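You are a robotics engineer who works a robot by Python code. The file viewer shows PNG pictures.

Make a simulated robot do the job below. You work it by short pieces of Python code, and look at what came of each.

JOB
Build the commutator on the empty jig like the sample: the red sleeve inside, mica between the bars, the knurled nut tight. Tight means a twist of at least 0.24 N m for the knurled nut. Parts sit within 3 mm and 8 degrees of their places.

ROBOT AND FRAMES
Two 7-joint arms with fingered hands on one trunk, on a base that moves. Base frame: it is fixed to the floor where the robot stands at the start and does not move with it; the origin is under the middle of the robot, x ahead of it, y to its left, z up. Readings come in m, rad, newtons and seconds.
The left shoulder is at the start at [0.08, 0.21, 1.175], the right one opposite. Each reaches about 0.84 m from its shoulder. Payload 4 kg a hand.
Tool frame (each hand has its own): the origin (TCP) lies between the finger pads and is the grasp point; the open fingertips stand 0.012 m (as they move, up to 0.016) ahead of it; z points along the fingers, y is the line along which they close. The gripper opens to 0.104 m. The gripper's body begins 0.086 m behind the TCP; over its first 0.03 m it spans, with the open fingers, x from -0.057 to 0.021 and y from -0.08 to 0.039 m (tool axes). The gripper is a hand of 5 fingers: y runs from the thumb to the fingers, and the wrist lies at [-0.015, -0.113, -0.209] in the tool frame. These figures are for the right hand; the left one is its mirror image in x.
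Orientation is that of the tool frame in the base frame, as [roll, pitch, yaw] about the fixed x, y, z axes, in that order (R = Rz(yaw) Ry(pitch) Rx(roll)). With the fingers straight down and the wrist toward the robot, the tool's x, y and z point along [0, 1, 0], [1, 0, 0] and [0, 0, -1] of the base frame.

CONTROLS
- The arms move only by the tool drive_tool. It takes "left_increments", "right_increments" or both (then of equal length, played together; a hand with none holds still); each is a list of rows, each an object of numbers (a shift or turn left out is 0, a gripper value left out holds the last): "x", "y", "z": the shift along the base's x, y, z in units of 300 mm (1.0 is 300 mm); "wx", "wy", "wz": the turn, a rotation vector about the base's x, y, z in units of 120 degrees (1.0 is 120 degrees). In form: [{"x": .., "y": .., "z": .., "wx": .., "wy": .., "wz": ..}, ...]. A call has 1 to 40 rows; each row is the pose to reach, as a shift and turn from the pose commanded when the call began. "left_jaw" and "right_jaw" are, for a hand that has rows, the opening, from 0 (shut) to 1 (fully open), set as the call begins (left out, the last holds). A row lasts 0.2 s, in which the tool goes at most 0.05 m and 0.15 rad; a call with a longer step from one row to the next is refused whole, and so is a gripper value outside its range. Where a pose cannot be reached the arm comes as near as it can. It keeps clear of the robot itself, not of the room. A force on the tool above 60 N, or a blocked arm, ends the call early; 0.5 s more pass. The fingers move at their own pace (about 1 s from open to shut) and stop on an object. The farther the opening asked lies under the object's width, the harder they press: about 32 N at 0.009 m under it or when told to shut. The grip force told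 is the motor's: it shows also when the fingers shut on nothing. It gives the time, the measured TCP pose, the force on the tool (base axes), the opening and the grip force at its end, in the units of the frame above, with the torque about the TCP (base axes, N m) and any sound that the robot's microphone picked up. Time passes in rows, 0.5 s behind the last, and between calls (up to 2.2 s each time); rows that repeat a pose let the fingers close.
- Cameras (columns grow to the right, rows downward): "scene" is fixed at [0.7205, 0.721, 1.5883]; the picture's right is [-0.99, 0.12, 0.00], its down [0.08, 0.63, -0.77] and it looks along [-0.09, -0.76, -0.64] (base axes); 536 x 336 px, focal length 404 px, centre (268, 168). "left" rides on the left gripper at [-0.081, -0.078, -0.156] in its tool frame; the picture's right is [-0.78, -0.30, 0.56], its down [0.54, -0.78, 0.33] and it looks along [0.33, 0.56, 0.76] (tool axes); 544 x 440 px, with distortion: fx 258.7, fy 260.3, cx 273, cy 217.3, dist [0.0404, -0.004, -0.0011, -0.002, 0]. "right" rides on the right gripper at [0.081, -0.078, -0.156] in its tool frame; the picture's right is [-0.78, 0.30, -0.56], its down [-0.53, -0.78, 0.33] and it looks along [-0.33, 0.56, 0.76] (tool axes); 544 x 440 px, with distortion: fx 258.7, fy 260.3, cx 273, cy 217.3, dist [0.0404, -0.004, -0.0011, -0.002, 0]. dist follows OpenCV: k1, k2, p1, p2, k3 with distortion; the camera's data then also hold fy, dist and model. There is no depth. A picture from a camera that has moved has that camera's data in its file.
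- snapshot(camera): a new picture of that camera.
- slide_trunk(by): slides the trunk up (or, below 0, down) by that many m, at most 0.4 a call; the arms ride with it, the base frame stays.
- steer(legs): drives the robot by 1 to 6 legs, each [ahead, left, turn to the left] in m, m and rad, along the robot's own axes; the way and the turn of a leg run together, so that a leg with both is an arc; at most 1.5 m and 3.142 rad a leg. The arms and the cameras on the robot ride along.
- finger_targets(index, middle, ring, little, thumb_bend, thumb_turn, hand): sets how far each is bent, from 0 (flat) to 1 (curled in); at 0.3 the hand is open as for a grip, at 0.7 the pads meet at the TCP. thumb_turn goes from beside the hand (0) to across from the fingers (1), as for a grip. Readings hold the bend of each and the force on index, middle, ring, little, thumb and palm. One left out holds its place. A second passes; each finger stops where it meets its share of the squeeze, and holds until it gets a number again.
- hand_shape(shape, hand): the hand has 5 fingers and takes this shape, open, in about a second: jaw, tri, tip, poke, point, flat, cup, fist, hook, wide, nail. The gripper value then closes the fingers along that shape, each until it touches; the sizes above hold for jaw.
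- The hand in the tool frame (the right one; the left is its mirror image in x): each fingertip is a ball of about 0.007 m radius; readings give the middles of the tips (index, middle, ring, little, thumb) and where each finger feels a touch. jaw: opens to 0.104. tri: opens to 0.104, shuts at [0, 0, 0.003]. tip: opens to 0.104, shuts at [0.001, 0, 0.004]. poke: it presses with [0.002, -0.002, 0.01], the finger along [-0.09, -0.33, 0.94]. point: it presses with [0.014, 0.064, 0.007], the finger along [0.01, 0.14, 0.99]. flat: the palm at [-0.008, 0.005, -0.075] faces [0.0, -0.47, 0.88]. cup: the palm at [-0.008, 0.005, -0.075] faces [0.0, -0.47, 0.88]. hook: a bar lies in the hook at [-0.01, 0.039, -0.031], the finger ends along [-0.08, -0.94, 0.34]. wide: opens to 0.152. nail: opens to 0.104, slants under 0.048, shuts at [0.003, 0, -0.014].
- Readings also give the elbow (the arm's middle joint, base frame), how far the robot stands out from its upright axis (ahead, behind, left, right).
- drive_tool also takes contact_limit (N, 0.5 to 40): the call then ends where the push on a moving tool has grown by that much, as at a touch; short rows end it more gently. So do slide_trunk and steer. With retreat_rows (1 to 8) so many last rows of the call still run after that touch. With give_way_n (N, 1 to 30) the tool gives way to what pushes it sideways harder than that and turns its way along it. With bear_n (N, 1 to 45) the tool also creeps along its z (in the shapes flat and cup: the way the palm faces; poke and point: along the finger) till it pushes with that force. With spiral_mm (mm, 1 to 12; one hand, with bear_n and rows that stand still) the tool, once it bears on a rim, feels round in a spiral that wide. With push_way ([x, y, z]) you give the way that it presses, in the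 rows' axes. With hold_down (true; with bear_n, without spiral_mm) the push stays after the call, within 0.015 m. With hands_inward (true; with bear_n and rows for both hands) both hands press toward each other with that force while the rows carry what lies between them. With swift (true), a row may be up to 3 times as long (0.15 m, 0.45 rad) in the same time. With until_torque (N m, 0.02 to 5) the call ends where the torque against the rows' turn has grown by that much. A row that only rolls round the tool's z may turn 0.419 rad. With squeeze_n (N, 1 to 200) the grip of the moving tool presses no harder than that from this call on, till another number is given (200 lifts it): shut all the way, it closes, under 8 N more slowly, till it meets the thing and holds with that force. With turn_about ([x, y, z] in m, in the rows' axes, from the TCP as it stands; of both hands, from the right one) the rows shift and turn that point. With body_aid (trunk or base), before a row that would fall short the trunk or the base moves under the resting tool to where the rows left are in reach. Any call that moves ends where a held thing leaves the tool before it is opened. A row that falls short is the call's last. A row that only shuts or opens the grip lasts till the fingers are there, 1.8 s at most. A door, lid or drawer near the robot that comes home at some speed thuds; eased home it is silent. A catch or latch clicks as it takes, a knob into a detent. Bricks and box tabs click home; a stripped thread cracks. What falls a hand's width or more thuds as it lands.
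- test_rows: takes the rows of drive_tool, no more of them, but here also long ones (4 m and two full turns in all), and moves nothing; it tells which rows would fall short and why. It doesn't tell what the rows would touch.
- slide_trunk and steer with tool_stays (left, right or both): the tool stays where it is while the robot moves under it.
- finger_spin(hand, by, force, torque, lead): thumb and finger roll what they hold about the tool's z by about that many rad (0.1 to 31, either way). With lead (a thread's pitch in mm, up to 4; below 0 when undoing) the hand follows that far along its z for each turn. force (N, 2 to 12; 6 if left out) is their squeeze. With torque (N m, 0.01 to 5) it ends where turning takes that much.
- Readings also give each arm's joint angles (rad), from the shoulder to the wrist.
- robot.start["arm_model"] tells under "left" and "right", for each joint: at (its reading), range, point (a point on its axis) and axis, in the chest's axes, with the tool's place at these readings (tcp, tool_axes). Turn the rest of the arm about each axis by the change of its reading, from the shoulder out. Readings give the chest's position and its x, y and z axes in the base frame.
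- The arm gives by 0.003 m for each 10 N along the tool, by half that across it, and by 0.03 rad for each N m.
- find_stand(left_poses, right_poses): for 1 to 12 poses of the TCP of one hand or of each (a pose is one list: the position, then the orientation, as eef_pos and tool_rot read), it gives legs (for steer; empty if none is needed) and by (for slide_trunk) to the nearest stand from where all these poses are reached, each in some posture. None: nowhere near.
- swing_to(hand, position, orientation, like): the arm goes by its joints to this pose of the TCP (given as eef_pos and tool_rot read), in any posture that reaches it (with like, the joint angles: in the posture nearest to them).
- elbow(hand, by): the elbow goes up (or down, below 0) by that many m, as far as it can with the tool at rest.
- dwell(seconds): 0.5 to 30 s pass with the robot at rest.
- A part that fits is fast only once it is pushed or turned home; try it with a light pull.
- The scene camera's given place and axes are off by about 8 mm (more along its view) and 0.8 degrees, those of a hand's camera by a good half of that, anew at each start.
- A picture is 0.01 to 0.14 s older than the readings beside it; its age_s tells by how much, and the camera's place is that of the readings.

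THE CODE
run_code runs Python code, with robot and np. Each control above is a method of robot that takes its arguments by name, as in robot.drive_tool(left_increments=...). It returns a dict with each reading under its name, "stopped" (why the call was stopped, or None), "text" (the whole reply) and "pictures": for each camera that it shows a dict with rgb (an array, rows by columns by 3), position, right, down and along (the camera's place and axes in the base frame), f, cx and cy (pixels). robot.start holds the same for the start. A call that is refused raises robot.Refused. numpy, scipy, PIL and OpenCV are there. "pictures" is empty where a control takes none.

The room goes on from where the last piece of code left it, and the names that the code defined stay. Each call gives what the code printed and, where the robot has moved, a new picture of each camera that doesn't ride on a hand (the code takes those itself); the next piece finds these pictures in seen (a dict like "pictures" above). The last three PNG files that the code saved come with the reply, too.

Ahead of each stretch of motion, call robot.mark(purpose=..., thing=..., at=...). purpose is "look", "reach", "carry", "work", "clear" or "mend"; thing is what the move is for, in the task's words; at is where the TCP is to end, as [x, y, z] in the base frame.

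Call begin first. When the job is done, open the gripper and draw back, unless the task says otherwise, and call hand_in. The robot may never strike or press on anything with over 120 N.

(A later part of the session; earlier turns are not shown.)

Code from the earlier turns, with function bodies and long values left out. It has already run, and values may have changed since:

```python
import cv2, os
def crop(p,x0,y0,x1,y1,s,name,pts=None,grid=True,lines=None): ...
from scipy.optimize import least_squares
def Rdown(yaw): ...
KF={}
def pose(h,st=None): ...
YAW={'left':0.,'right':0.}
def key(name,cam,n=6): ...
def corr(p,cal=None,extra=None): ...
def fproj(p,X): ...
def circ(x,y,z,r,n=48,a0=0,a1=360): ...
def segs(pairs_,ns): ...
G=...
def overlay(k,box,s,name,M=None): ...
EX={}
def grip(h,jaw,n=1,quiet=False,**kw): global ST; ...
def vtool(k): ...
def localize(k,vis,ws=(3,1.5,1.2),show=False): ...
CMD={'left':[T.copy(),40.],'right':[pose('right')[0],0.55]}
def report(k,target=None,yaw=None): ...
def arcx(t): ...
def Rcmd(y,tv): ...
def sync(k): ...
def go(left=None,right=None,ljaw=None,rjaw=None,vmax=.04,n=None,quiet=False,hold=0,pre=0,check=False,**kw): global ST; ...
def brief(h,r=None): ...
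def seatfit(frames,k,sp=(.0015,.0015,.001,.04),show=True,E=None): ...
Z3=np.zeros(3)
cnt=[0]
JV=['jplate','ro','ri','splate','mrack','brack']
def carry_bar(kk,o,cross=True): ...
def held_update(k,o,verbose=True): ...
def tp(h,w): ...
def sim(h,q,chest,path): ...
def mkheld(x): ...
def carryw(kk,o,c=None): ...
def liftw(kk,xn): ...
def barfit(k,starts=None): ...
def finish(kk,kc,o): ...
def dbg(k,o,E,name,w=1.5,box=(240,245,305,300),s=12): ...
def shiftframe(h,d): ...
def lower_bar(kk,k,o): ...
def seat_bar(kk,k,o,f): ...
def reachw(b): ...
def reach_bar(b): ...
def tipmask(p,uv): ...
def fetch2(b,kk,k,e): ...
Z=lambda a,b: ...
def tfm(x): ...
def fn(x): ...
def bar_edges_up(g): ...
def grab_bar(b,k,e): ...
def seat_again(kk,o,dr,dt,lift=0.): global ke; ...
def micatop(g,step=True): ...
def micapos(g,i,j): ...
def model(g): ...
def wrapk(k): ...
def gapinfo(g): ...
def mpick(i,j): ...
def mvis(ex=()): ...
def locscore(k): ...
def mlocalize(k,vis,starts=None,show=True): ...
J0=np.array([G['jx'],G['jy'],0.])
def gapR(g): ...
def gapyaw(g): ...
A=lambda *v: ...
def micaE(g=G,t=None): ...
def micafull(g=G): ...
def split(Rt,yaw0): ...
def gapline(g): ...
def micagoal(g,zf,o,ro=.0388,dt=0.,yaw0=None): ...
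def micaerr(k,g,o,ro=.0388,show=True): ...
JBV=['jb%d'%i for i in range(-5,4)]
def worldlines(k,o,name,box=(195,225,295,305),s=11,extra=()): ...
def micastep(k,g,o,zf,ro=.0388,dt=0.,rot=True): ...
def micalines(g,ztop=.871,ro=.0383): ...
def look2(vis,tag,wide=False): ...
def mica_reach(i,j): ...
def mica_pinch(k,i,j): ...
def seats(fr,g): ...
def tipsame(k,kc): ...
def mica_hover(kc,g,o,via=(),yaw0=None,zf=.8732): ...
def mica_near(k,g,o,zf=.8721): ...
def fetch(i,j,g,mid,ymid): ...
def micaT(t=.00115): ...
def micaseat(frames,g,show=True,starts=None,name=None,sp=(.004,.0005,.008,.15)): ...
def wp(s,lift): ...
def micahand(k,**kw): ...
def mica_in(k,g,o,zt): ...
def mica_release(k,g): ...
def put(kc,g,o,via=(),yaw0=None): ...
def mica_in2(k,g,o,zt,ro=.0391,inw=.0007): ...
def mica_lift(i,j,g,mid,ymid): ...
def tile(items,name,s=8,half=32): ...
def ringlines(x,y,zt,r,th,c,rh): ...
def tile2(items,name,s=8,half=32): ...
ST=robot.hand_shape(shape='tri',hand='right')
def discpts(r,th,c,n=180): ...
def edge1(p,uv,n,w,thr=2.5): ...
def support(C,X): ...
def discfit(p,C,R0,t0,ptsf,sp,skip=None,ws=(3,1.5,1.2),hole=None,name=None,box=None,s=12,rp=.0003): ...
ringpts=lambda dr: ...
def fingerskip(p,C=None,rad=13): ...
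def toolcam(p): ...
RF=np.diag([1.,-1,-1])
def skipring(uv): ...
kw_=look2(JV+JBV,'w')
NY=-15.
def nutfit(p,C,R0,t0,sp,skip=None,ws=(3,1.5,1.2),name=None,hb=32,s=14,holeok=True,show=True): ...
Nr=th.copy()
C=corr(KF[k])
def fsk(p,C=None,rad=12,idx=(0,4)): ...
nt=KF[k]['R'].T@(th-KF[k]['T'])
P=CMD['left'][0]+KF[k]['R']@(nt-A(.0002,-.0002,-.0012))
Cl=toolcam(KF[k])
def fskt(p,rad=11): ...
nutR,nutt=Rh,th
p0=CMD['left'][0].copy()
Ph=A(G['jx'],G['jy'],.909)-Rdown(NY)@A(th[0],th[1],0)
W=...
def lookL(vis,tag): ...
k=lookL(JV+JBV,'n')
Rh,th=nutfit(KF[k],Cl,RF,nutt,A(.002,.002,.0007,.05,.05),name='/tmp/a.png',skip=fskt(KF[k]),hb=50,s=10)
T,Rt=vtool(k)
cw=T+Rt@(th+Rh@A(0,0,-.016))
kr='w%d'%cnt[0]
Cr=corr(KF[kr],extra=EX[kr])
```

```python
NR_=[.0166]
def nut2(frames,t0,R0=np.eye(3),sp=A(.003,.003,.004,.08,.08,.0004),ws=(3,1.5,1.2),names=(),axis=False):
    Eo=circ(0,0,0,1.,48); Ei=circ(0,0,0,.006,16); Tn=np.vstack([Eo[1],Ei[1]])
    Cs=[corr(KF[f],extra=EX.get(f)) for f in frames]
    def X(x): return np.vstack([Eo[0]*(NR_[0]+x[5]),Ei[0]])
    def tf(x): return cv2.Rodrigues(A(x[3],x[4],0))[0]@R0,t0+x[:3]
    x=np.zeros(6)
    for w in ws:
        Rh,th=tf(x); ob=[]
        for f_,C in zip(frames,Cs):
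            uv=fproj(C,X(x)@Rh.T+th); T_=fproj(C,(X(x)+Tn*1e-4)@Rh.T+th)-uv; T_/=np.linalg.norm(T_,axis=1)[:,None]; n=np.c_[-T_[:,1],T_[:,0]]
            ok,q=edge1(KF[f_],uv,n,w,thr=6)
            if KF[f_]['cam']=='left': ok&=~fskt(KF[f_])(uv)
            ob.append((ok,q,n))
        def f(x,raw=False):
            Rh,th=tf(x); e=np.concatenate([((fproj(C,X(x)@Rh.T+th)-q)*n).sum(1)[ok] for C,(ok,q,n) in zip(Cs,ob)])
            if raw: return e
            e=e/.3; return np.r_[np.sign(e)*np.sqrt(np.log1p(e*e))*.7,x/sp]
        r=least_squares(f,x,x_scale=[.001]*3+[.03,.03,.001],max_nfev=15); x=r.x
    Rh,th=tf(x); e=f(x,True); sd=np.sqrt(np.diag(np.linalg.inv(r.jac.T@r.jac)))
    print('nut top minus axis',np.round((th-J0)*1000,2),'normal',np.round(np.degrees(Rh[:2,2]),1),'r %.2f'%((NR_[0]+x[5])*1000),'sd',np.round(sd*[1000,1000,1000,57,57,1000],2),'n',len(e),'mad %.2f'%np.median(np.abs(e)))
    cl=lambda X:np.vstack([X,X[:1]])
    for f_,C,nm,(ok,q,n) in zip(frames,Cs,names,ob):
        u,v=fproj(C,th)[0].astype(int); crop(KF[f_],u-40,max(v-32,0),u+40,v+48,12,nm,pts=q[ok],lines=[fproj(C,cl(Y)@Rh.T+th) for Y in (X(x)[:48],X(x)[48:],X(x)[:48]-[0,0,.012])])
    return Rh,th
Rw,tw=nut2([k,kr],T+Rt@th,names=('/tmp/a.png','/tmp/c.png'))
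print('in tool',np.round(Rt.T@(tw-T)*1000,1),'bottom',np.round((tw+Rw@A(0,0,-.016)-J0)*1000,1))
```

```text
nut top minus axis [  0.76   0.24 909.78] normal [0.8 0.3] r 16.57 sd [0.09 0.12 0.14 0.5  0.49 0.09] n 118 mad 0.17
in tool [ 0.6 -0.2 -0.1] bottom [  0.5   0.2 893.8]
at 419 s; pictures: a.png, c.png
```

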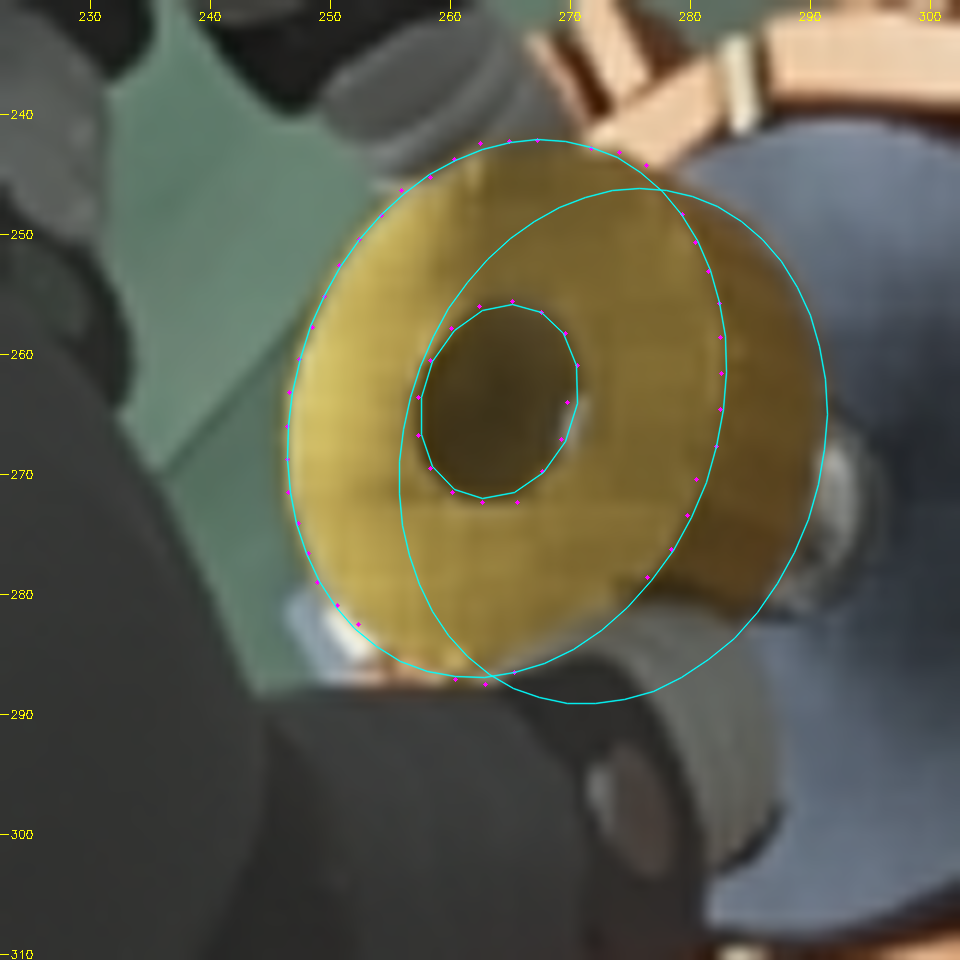

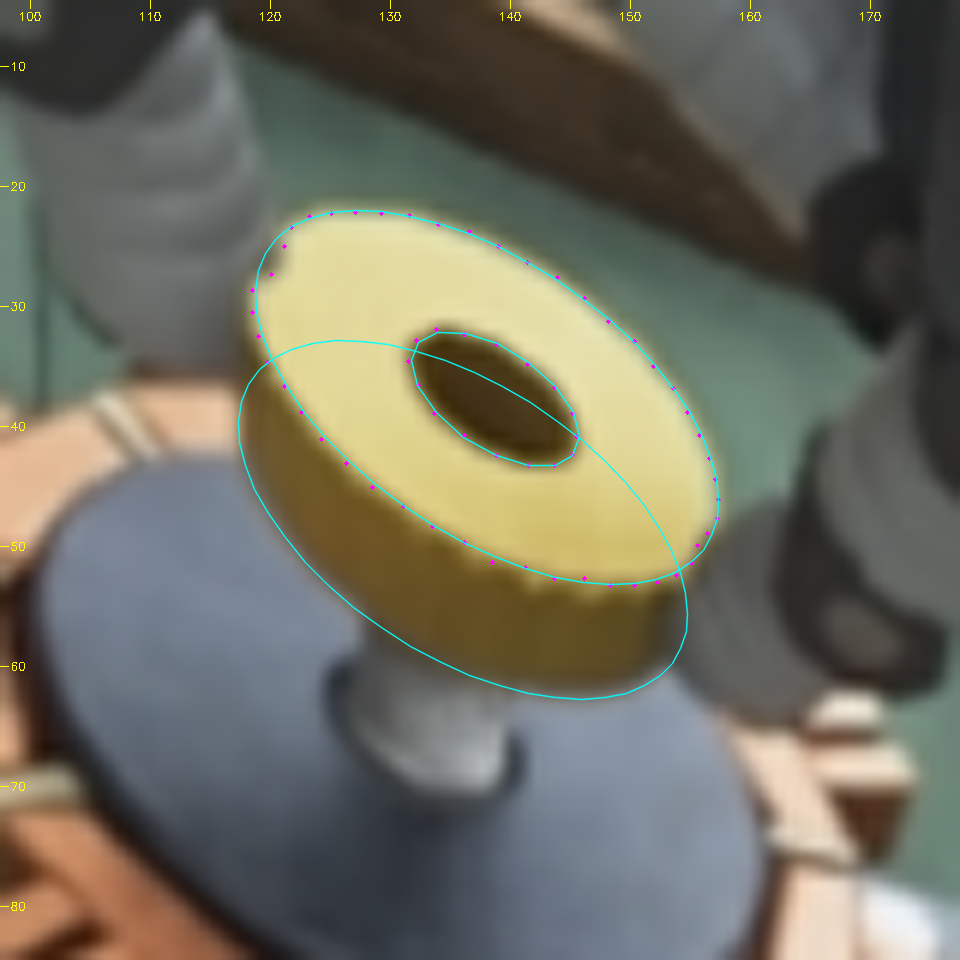

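```python
sync(k); P=CMD['left'][0].copy(); nutT=Rt.T@(tw-T)
yl,tvl=split(Rdown(NY)@Rt.T@Rdown(NY),NY); print(yl,tvl)
P=P+[-.0005,-.0001,0]
go(left=[(P+[0,0,-.003],yl,tvl,.0015),(P+[0,0,-.019],yl,tvl,.0012)],contact_limit=3.0)
def both(tag='n',t0=None,names=('/tmp/a.png','/tmp/c.png')):
    k=lookL(JV+JBV,tag); cnt[0]+=1; kr='w%d'%cnt[0]; key(kr,'right'); EX[kr]=EX[kw_].copy(); localize(kr,JV+JBV)
    T,Rt=vtool(k); Rw,tw=nut2([k,kr],T+Rt@nutT if t0 is None else t0,names=names); print('nut in tool',np.round(Rt.T@(tw-T)*1000,1)); return k,kr,Rw,tw
k,kr,Rw,tw=both()
```

```text
-15.096098983699779 [-0.0076  0.0121 -0.    ]
l t 422.2 p [ 0.6803 -0.0596  0.8969] yaw -14.9 F [0.3, -0.4, -0.4] op 0.0276 ff [7.6, 0.0, 0.1, 0.0, 7.7, 0.0] q [ 0.4  0.8 -1.6  1.9  0.2 -1.5  1.1] stop stopped in row 13 (left hand): the force on the tool changed by as much as was asked; the 
   > left_touch: [[-0.0003, 0.0154, 0.0047], -, -, -, [-0.0025, -0.0173, 0.0031]]
   reading - aim (mm) [-0.3 -0.1  6.2]
scores [229, 229, 229, 229, 229, 229, 229]
n124 vision TCP [ 0.6806 -0.0592  0.8974] yaw -14.93 tz [ 0.0042 -0.0009] minus aim [0.  0.3 6.7] minus reading [0.3 0.4 0.5] 
nut top minus axis [  0.05   0.21 897.9 ] normal [-0.4 -0.4] r 16.59 sd [0.08 0.13 0.14 0.51 0.49 0.08] n 118 mad 0.16
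nut in tool [ 0.3 -0.3 -0.5]
at 422 s; pictures: scene, a.png, c.png
```

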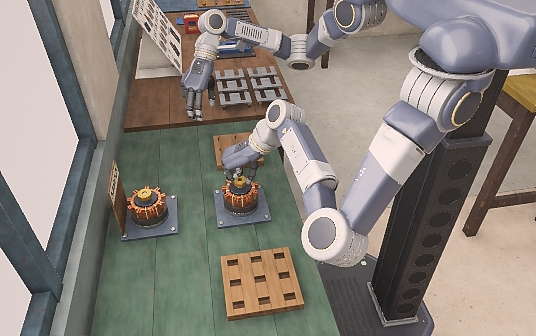

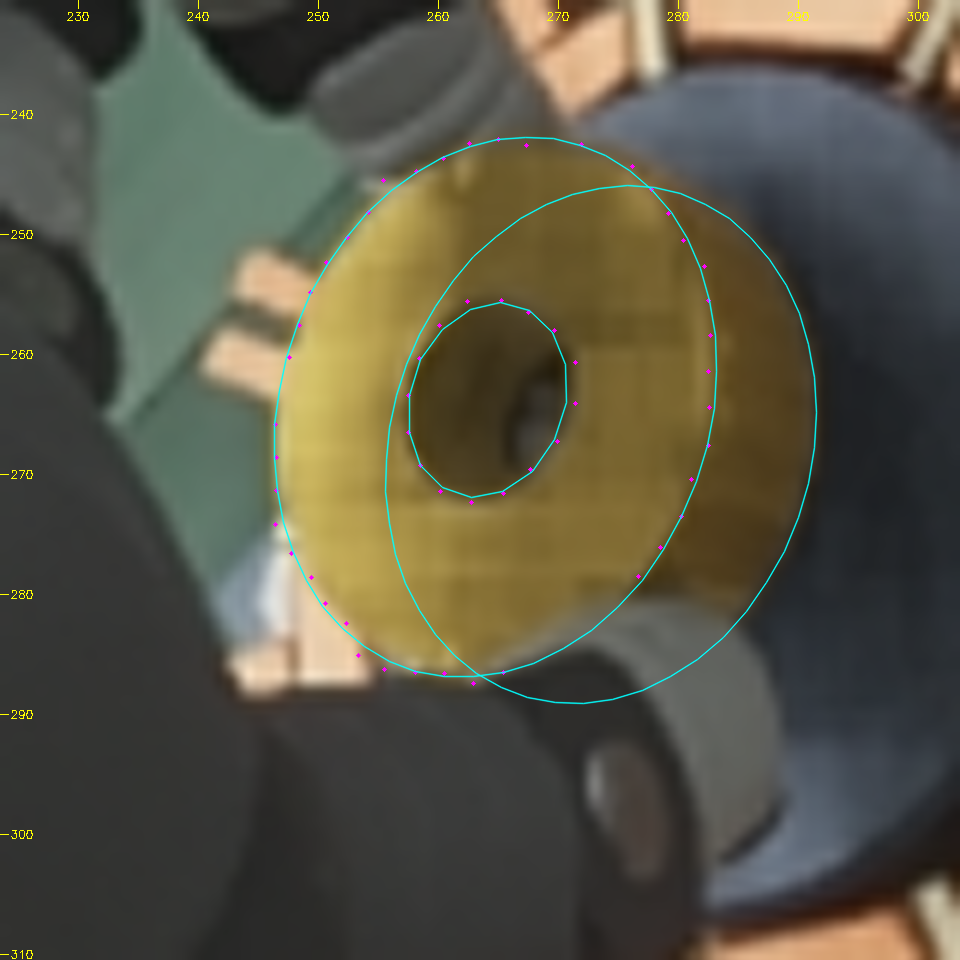

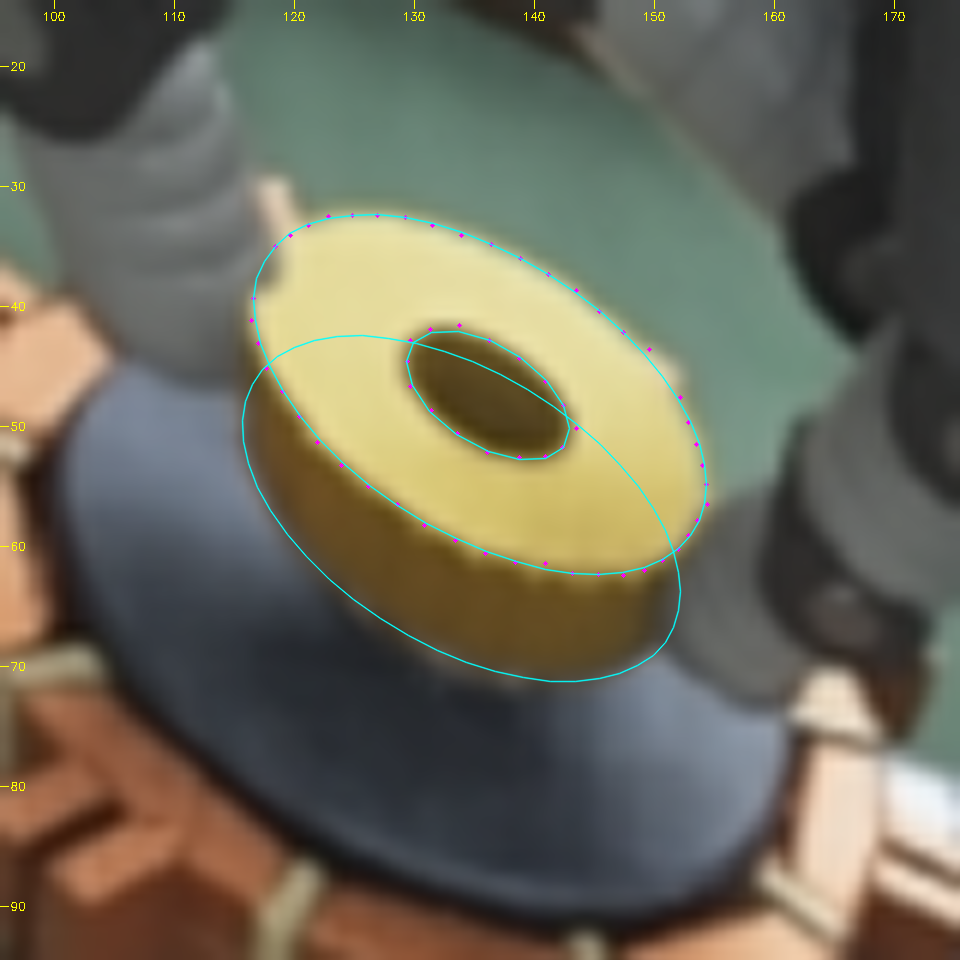

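```python
robot.mark(purpose='work',thing='knurled nut',at=[float(G['jx']),float(G['jy']),.8905])
z_before=tw[2]
ST=robot.finger_spin(hand='left',by=6.3,force=6,torque=0.1,lead=1.5); brief('left'); print(ST['left_fingertips'],ST['left_torque'])
k,kr,Rw,tw=both(t0=A(G['jx'],G['jy'],z_before-.0015))
print('sank',(z_before-tw[2])*1000)
```

```text
l t 444.6 p [ 0.6807 -0.06    0.8949] yaw -14.9 F [0.2, 0.1, -0.1] op 0.0352 ff [0.0, 0.1, 0.0, 0.0, 0.0, 0.0] q [ 0.4  0.8 -1.6  1.9  0.2 -1.5  1.1] stop 
   > fingers rolled: 6.266
   > strokes: 11
[[-0.0009, 0.0242, 0.0041], [0.0095, -0.003, -0.0508], [0.0248, -0.0061, -0.0587], [0.0371, -0.0056, -0.065], [-0.0012, -0.0263, 0.0037]] [-0.01, 0.0, 0.01]
scores [237, 237, 235, 237, 237, 237, 237]
n126 vision TCP [ 0.6804 -0.0591  0.8957] yaw -14.89 tz [ 0.0032 -0.0007] minus aim [-0.3  0.4  5. ] minus reading [-0.3  0.9  0.8] 
nut top minus axis [  0.09   0.16 895.48] normal [-0.5 -1. ] r 16.53 sd [0.08 0.11 0.13 0.51 0.49 0.07] n 125 mad 0.17
nut in tool [0.2 0.  0.2]
sank 2.417059029698243
at 445 s; pictures: scene, a.png, c.png
```

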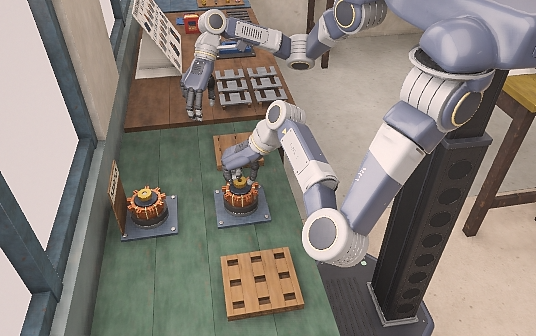

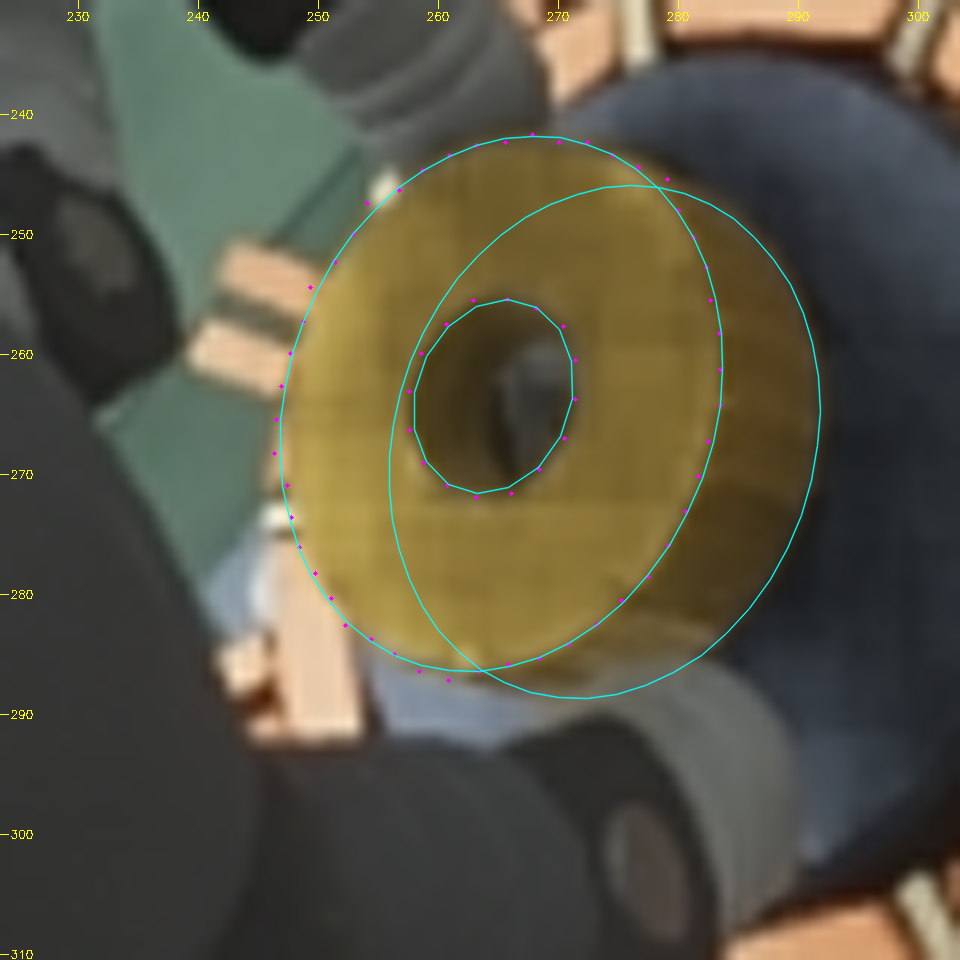

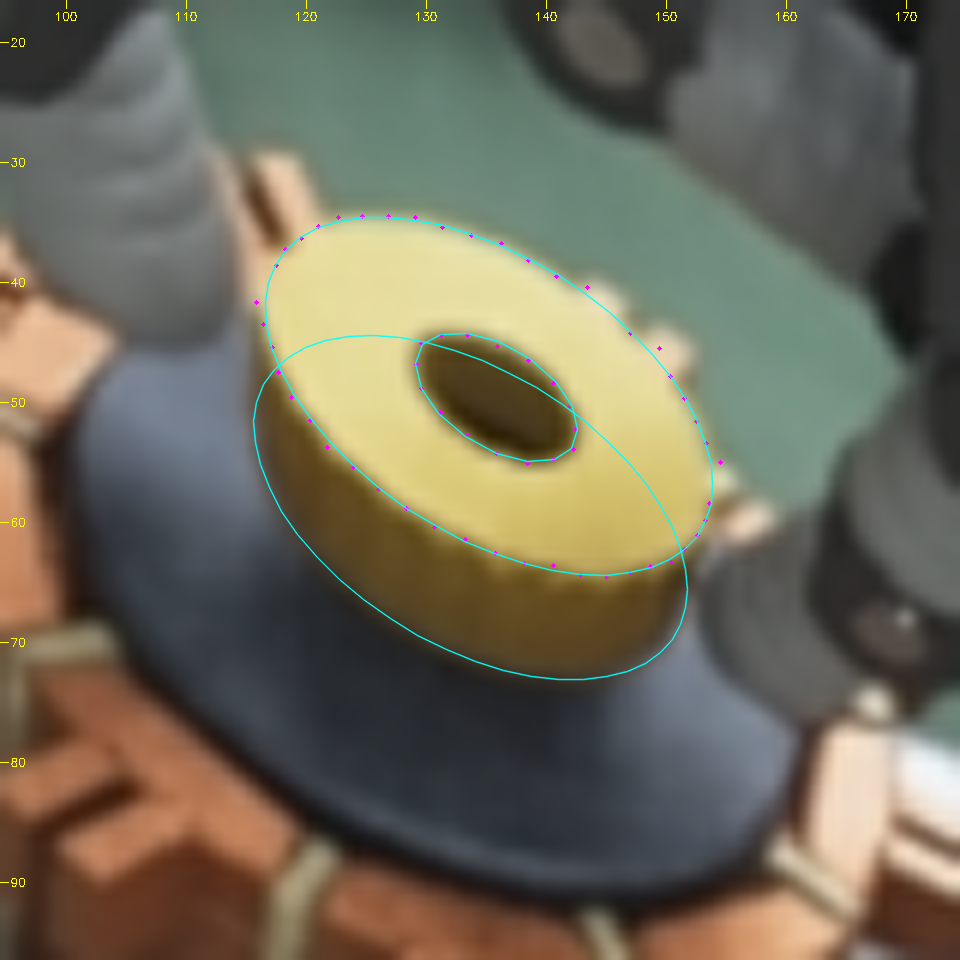

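```python
z_before=tw[2]
ST=robot.finger_spin(hand='left',by=16.5,force=6,torque=0.12,lead=2.6); brief('left'); print(ST['left_fingertips'],ST['left_torque']); print(ST['stopped'])
k,kr,Rw,tw=both(t0=A(G['jx'],G['jy'],.8912))
print('sank',(z_before-tw[2])*1000)
```

```text
l t 510.3 p [ 0.681  -0.0604  0.8926] yaw -37.1 F [-0.13, 0.2, -0.29] op 0.0369 ff [0.0, 0.0, 0.0, 0.0, 0.0, 0.1] q [ 0.5  0.8 -1.7  1.8  0.4 -1.2  0.7] stop the twist at the wrist rose to the torque asked for
   > fingers rolled: 15.219
   > strokes: 26
[[-0.0002, 0.0259, 0.0038], [0.0083, -0.0039, -0.0479], [0.0252, -0.0074, -0.0566], [0.0359, -0.0074, -0.0619], [0.0, -0.0273, 0.0036]] [-0.01, 0.0, 0.0]
the twist at the wrist rose to the torque asked for
scores [150, 155, 49, 156, 142, 155, 50]
n128 vision TCP [ 0.6815 -0.0589  0.8925] yaw -37.13 tz [-0.0025  0.0078] minus aim [0.8 0.6 1.8] minus reading [ 0.5  1.5 -0.1] 
nut top minus axis [  0.01  -0.16 890.98] normal [ 0.1 -0.9] r 16.54 sd [0.08 0.08 0.11 0.48 0.48 0.07] n 124 mad 0.17
nut in tool [-0.9 -0.7  1.5]
sank 4.501222215161693
at 510 s; pictures: scene, a.png, c.png
```

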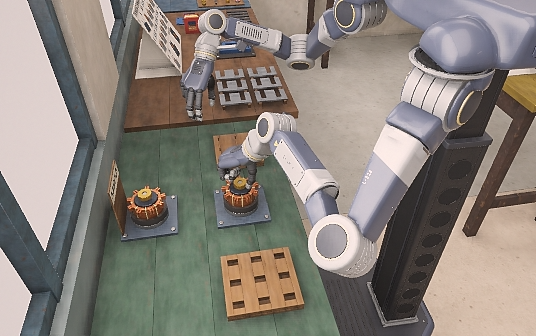

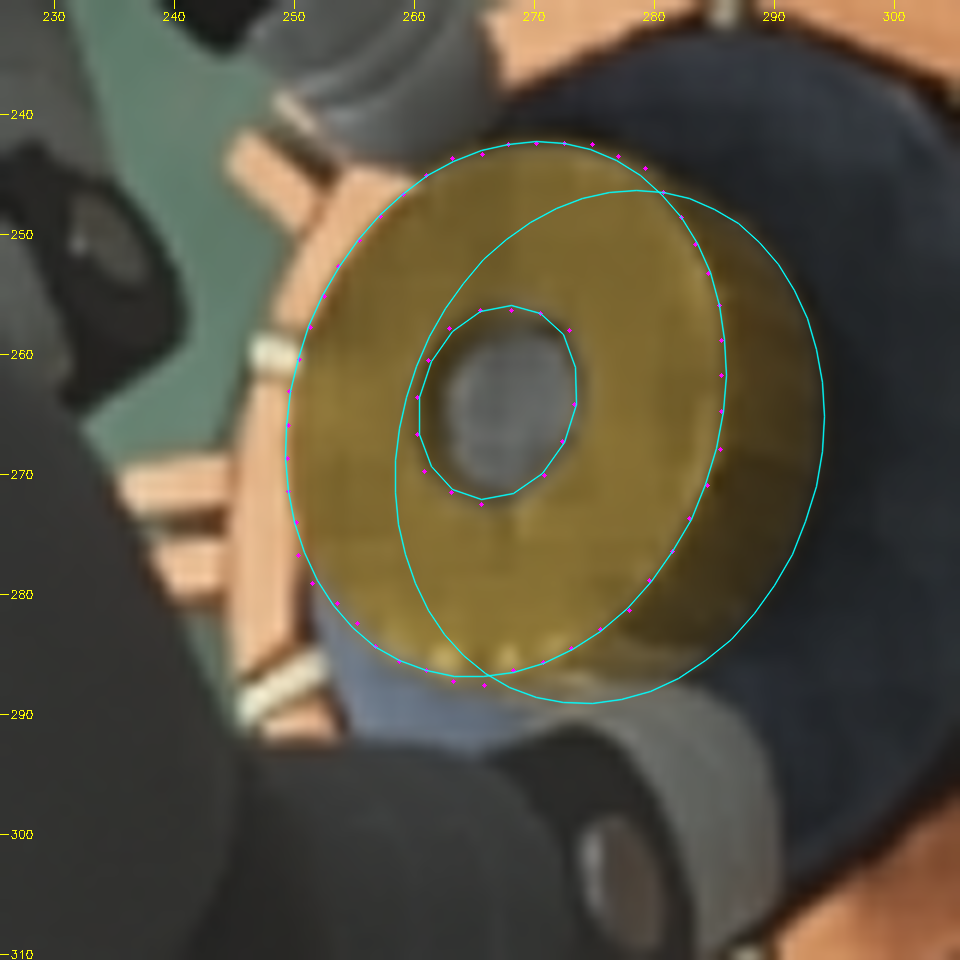

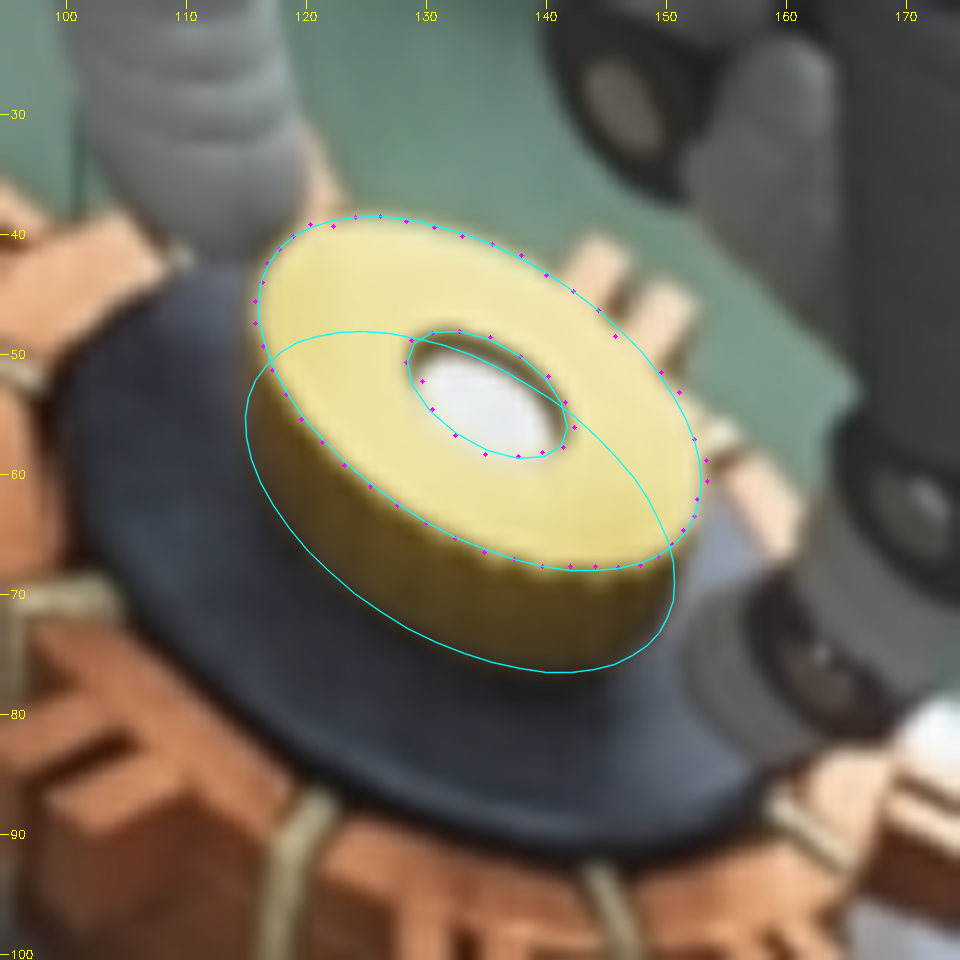

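```python
T,Rt=vtool(k); yl,tvl=split(pose('left')[1],-37.); CMD['left']=[T.copy(),yl,tvl]; YAW['left']=yl
y2,tv2=split(Rdown(yl)@Rt.T@Rcmd(yl,tvl),yl)
P=A(G['jx'],G['jy'],.8893)-Rdown(yl)@A(0,-.0005,0)
robot.mark(purpose='work',thing='knurled nut',at=list(map(float,P)))
go(left=[(P,y2,tv2,.002)],contact_limit=3.)
grip('left',0.,n=6,squeeze_n=22)
print(ST['left_fingertips'],ST['left_grasp_force'],ST['left_torque'])
k,kr,Rw,tw=both(t0=A(G['jx'],G['jy'],.891)); kpre,krpre=k,kr
```

```text
l t 511.4 p [ 0.6799 -0.0596  0.8884] yaw -37.1 F [-0.2, 0.9, 0.7] op 0.0369 ff [0.0, 0.0, 0.0, 0.0, 0.0, 0.0] q [ 0.6  0.8 -1.7  1.9  0.4 -1.2  0.7] stop 
   reading - aim (mm) [-0.9 -0.2 -0.9]
l t 513.3 p [ 0.6802 -0.0596  0.8885] yaw -37.1 F [0.23, 0.69, 0.07] op 0.0236 ff [20.2, 0.0, 0.1, 0.0, 20.3, 0.1] q [ 0.6  0.8 -1.7  1.9  0.4 -1.2  0.7] stop 
   > left_touch: [[0.0003, 0.0159, 0.0045], -, -, -, [0.0014, -0.0171, 0.0031]]
[[0.0002, 0.0192, 0.0038], [0.0077, -0.0032, -0.0585], [0.0256, -0.0054, -0.0652], [0.0363, -0.0062, -0.07], [-0.0001, -0.0199, 0.003]] 22.5 [0.0, 0.0, -0.01]
scores [151, 151, 151, 151, 151, 152, 152]
n130 vision TCP [ 0.6804 -0.0592  0.8893] yaw -37.09 tz [0.0034 0.0001] minus aim [-0.4  0.2  0. ] minus reading [0.2 0.4 0.8] 
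nut top minus axis [  0.2   -0.06 890.97] normal [-0.9 -1.3] r 16.41 sd [0.09 0.09 0.12 0.58 0.52 0.08] n 120 mad 0.20
nut in tool [ 0.2  0.1 -1.7]
at 518 s; pictures: scene, a.png, c.png
```

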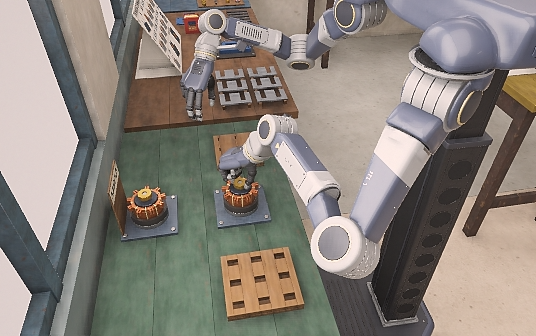

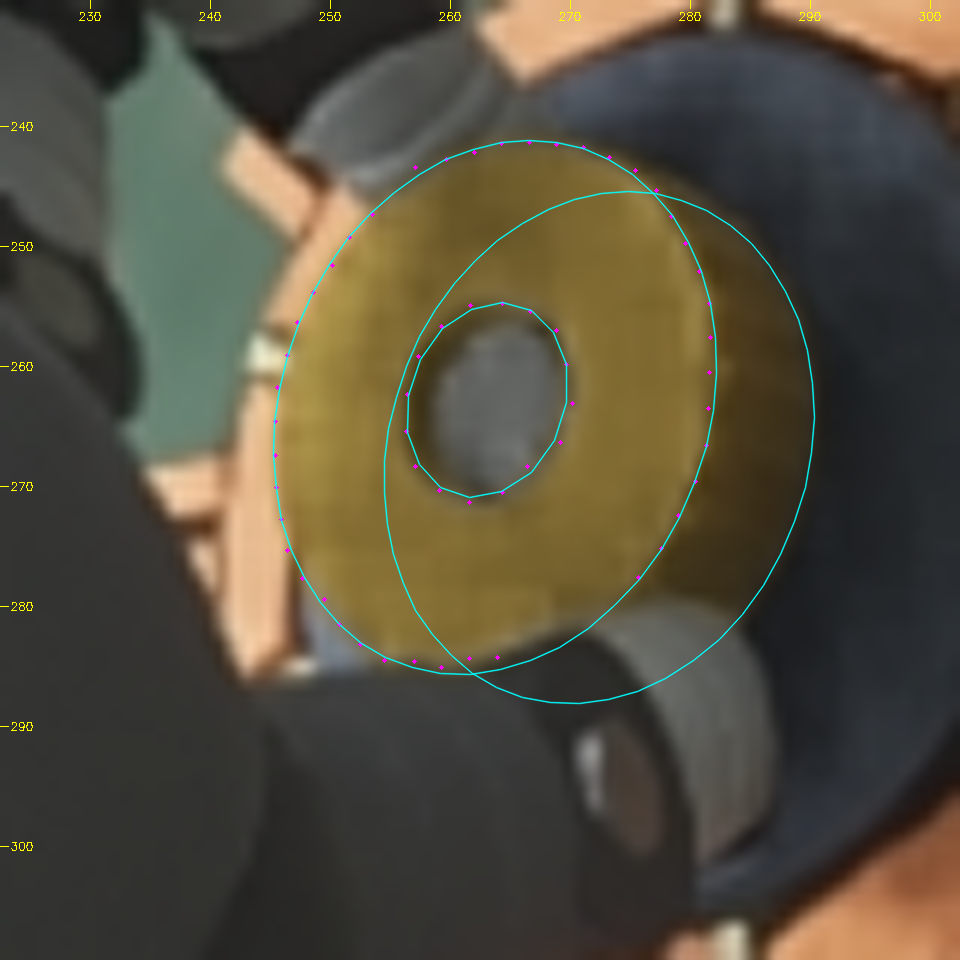

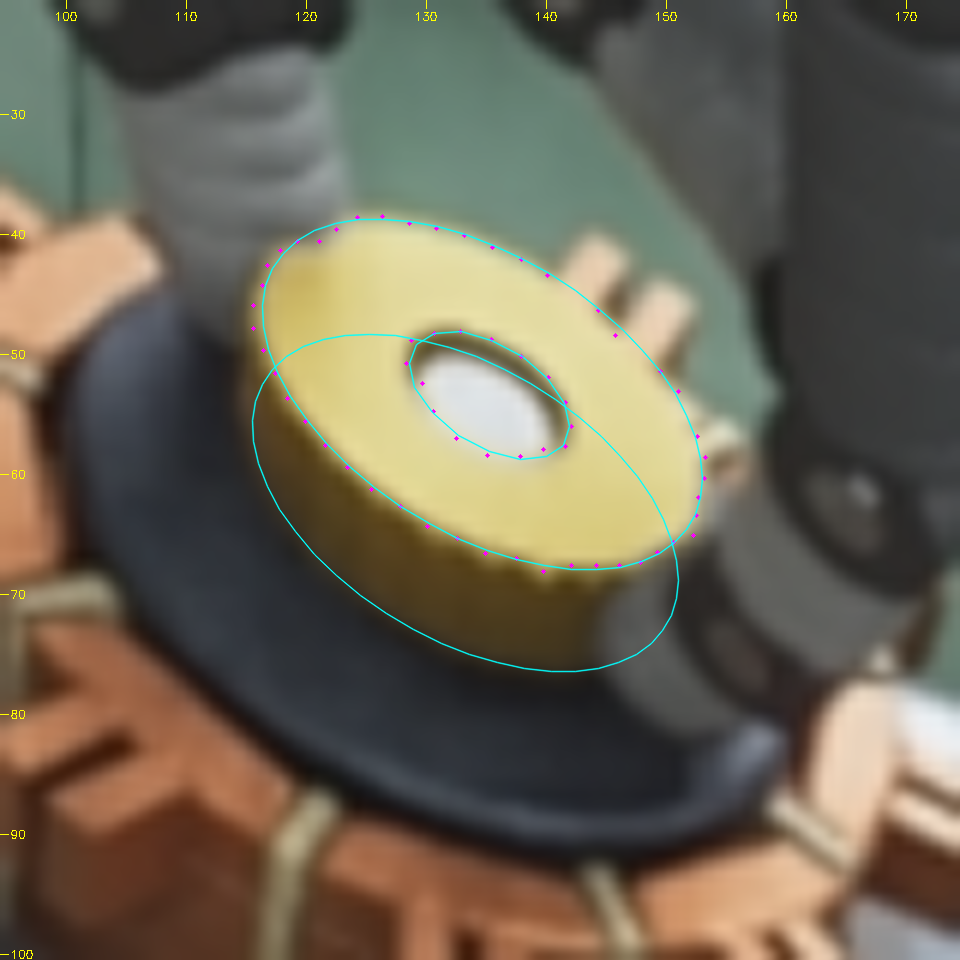

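```python
rows=[dict(wz=-2.0*(i+1)/120) for i in range(36)]
print(robot.test_rows(left_increments=rows)['text'][:200])
ST=robot.drive_tool(left_increments=rows,until_torque=0.34); brief('left'); print(ST['stopped']); print(ST['left_torque'],ST['left_fingertips'])
```

```text
every row is in reach
left fingertips at the last pose, as now bent (base frame): [[0.675, -0.078, 0.885], [0.689, -0.061, 0.948], [0.706, -0.064, 0.954], [0.718, -0.066, 0.96], [0.688, -0.04, 0.886]]
l t 531.1 p [ 0.6843 -0.0596  0.8905] yaw -92.0 F [2.2, -0.3, 0.7] op 0.024 ff [23.2, 0.0, 0.1, 0.1, 21.9, 0.0] q [ 0.5  1.1 -1.7  1.6  1.5 -0.9 -0.7] stop stopped in row 29 (left hand): the torque grew by the amount asked; the commanded pose is 
   > left_touch: [[-0.0034, 0.0163, 0.0043], -, -, -, [-0.0027, -0.0176, 0.0031]]
stopped in row 29 (left hand): the torque grew by the amount asked; the commanded pose is now the measured one
[-0.01, -0.02, 0.37] [[-0.0016, 0.019, 0.0044], [0.0084, -0.002, -0.0588], [0.0252, -0.0035, -0.0654], [0.0366, -0.0057, -0.0713], [-0.0041, -0.0204, 0.0038]]
at 531 s; pictures: scene
```

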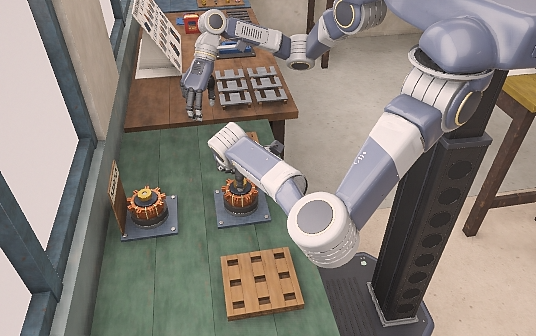

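```python
print([l for l in ST['text'].split('\n') if 'sound' in l.lower() or 'heard' in l.lower()])
yl,tvl=split(pose('left')[1],-92.); p0=pose('left')[0]; CMD['left']=[p0.copy(),yl,tvl]; YAW['left']=yl
Pl=A(.70,.10,.99)
robot.mark(purpose='clear',thing='knurled nut',at=list(map(float,Pl)))
grip('left',.52,n=2); print(ST['left_torque'])
go(left=[(p0+[0,0,.025],yl,tvl,.012),(p0+[.003,.04,.07],yl+10,Z3,.035),(Pl,-50.,Z3,.04)],check=True)
k,kr,Rw,tw=both(t0=A(G['jx'],G['jy'],.891),names=())
crop(KF[k],0,0,544,440,2,'/tmp/a.png'); crop(KF[kr],60,15,200,155,8,'/tmp/b.png')
```

```text
[]
l t 533.0 p [ 0.6835 -0.0589  0.8892] yaw -92.6 F [0.6, -0.3, -0.47] op 0.0547 ff [0.0, 0.1, 0.0, 0.1, 0.0, 0.2] q [ 0.5  1.1 -1.7  1.6  1.5 -0.9 -0.7] stop 
[0.02, -0.01, 0.0]
l t 536.1 p [0.7    0.0987 0.9881] yaw -50.4 F [0.3, 0.4, -0.3] op 0.0547 ff [0.0, 0.1, 0.0, 0.1, 0.1, 0.0] q [ 1.1  1.3 -1.6  2.   1.3 -1.   0. ] stop 
   reading - aim (mm) [ 0.  -1.3 -1.9]
scores [244, 244, 243, 244, 244, 243, 244]
n132 vision TCP [0.7    0.1    0.9879] yaw -50.44 tz [0.0005 0.0049] minus aim [ 0.   0.  -2.1] minus reading [ 0.   1.3 -0.2] 
nut top minus axis [  0.06   0.02 890.71] normal [-0.3 -0.4] r 16.72 sd [0.08 0.09 0.1  0.42 0.61 0.06] n 124 mad 0.17
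nut in tool [-116.8  110.5   96.4]
at 536 s; pictures: scene, a.png, b.png
```

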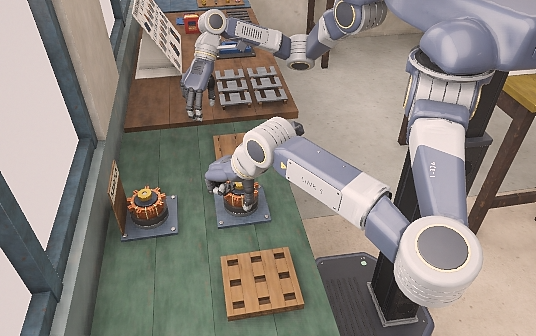

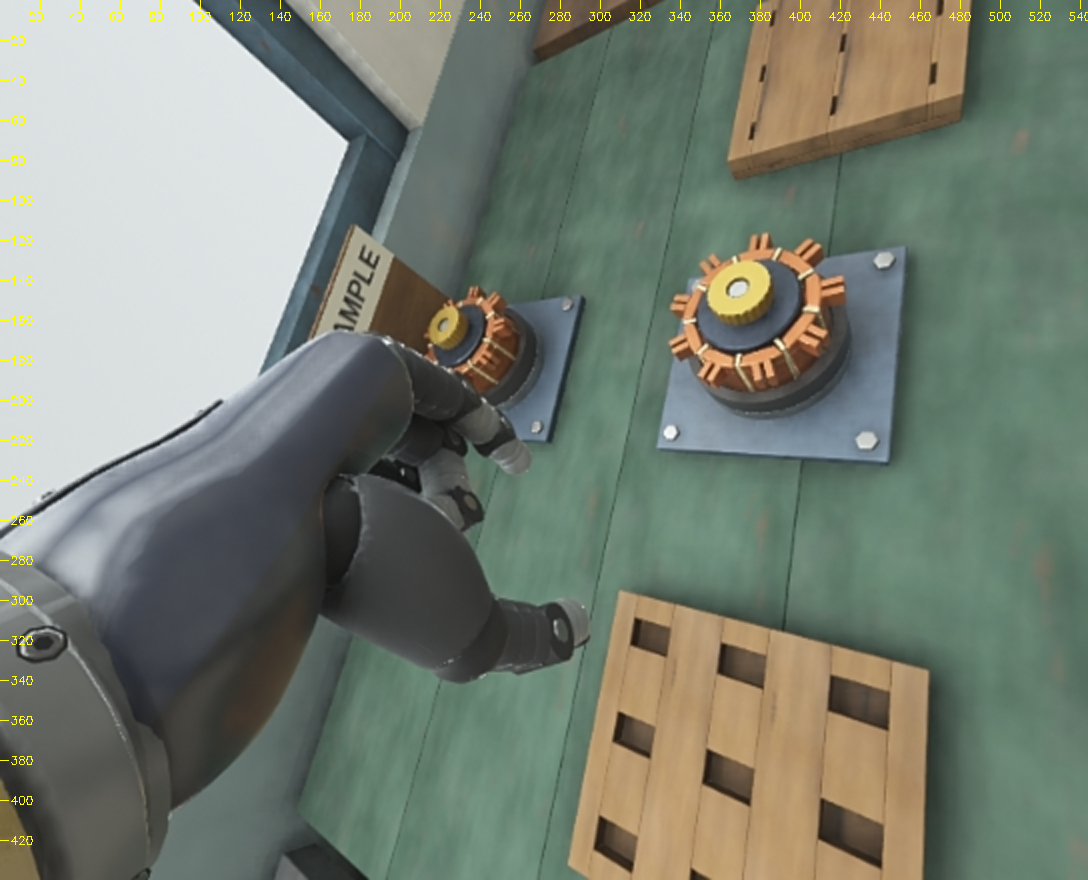

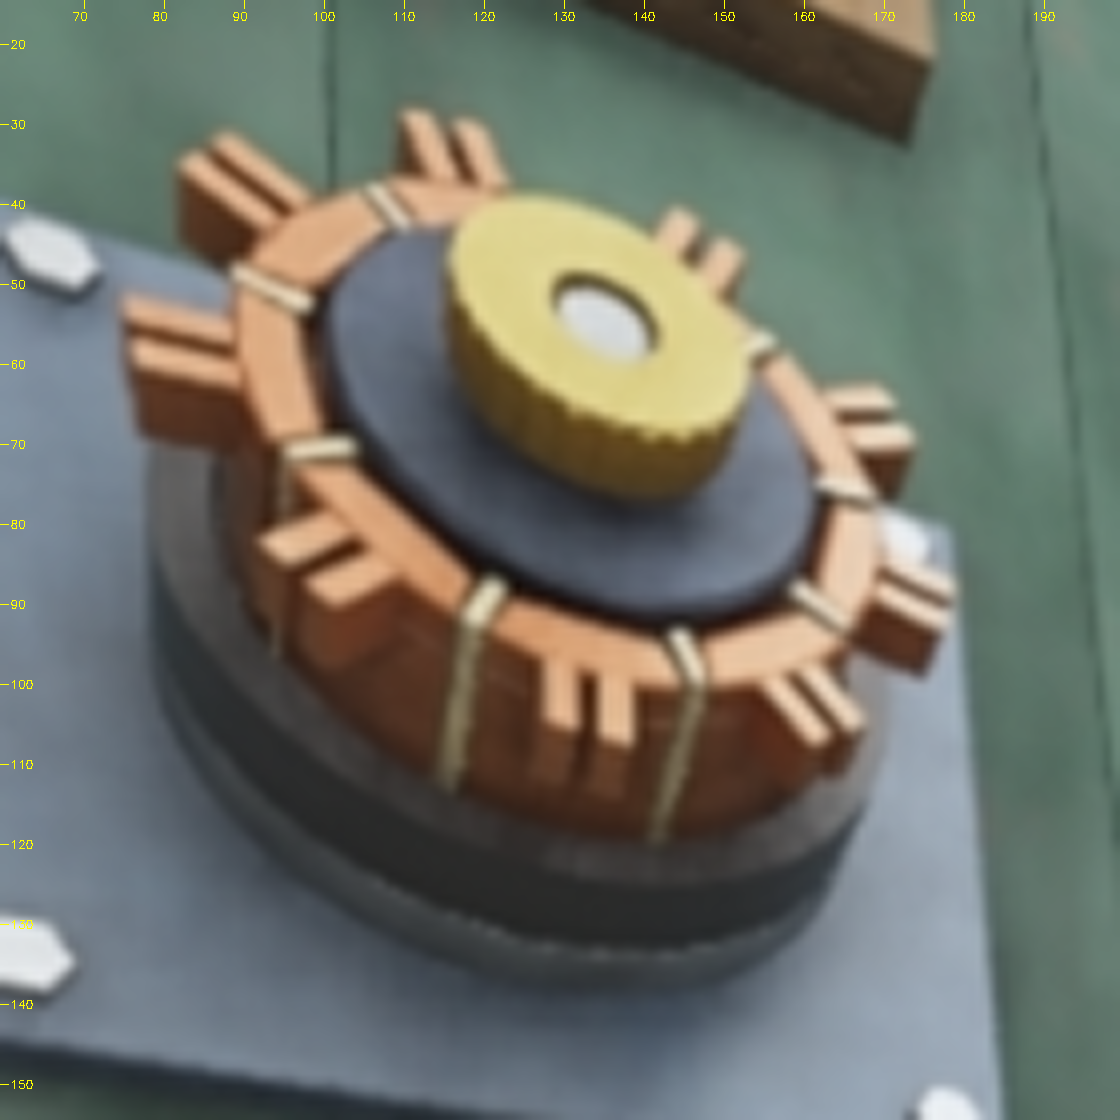

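```python
for s in range(-5,4): seatfit([k,kr],s)
_mT=micaT
def micaT(t=.00115):
    a=-G['mtw']; return segs([(A(a,-t,0),A(0,-t,0)),(A(0,-t,0),A(0,t,0)),(A(0,t,0),A(a,t,0)),(A(a,t,0),A(a,-t,0))],[6,2,6,2])
for gg in range(-3,6): micaseat([k,kr],gg,starts=[A(0,0,0,0),A(.001,0,0,0),A(-.001,0,0,0)],sp=(.002,.0007,.002,.03))
Jsave=J0.copy(); J0=A(G['sx'],G['sy'],0); print('sample:'); nut2([k,kr],A(G['sx'],G['sy'],.891)); J0=Jsave
crop(KF[k],320,105,440,225,9,'/tmp/a.png')
ps=key('s_end','scene'); crop(ps,90,100,340,336,4,'/tmp/b.png')
```

```text
seat -5 top: dr 0.2 dt -0.5 dz 0.2 turn -2.6 n 45
seat -4 top: dr 0.5 dt -0.7 dz 0.1 turn -1.6 n 47
seat -3 top: dr -0.2 dt -0.5 dz -0.1 turn -1.6 n 54
seat -2 top: dr 0.3 dt -0.7 dz -0.1 turn -0.5 n 55
seat -1 top: dr 0.0 dt -0.5 dz 0.1 turn -0.8 n 52
seat 0 top: dr 0.6 dt -0.6 dz 0.2 turn -0.9 n 53
seat 1 top: dr 0.2 dt -0.6 dz -0.0 turn -1.0 n 50
seat 2 top: dr 0.5 dt -0.7 dz 0.1 turn -0.7 n 39
seat 3 top: dr 0.6 dt -0.6 dz 0.1 turn -1.6 n 53
mica -3 top: dr 0.4 dt 0.7 dz 0.1 lean out 0.1 sd [0.1 0.2 0.2 1.6] n 26
mica -2 top: dr -0.9 dt 0.4 dz 0.1 lean out 0.1 sd [0.2 0.1 0.2 1.6] n 28
mica -1 top: dr 0.4 dt 0.3 dz 0.0 lean out -0.0 sd [0.2 0.1 0.2 1.6] n 29
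mica 0 top: dr -0.2 dt 0.4 dz 0.1 lean out 0.2 sd [0.3 0.1 0.3 1.6] n 28
mica 1 top: dr -0.8 dt 0.9 dz -0.1 lean out 0.0 sd [0.2 0.1 0.2 1.6] n 25
mica 2 top: dr -0.2 dt 0.8 dz 0.1 lean out -0.2 sd [0.2 0.2 0.2 1.6] n 23
mica 3 top: dr -0.2 dt 0.5 dz 0.0 lean out -0.2 sd [0.2 0.1 0.2 1.6] n 25
mica 4 top: dr 0.5 dt 0.4 dz 0.5 lean out 0.3 sd [0.3 0.2 0.3 1.7] n 17
mica 5 top: dr -1.0 dt 0.1 dz -0.2 lean out -0.3 sd [0.3 0.1 0.2 1.6] n 26
sample:
nut top minus axis [ -0.47   0.21 891.41] normal [-1.1 -0.4] r 16.73 sd [0.23 0.16 0.17 0.66 0.76 0.16] n 125 mad 0.19
at 536 s; pictures: a.png, b.png
```

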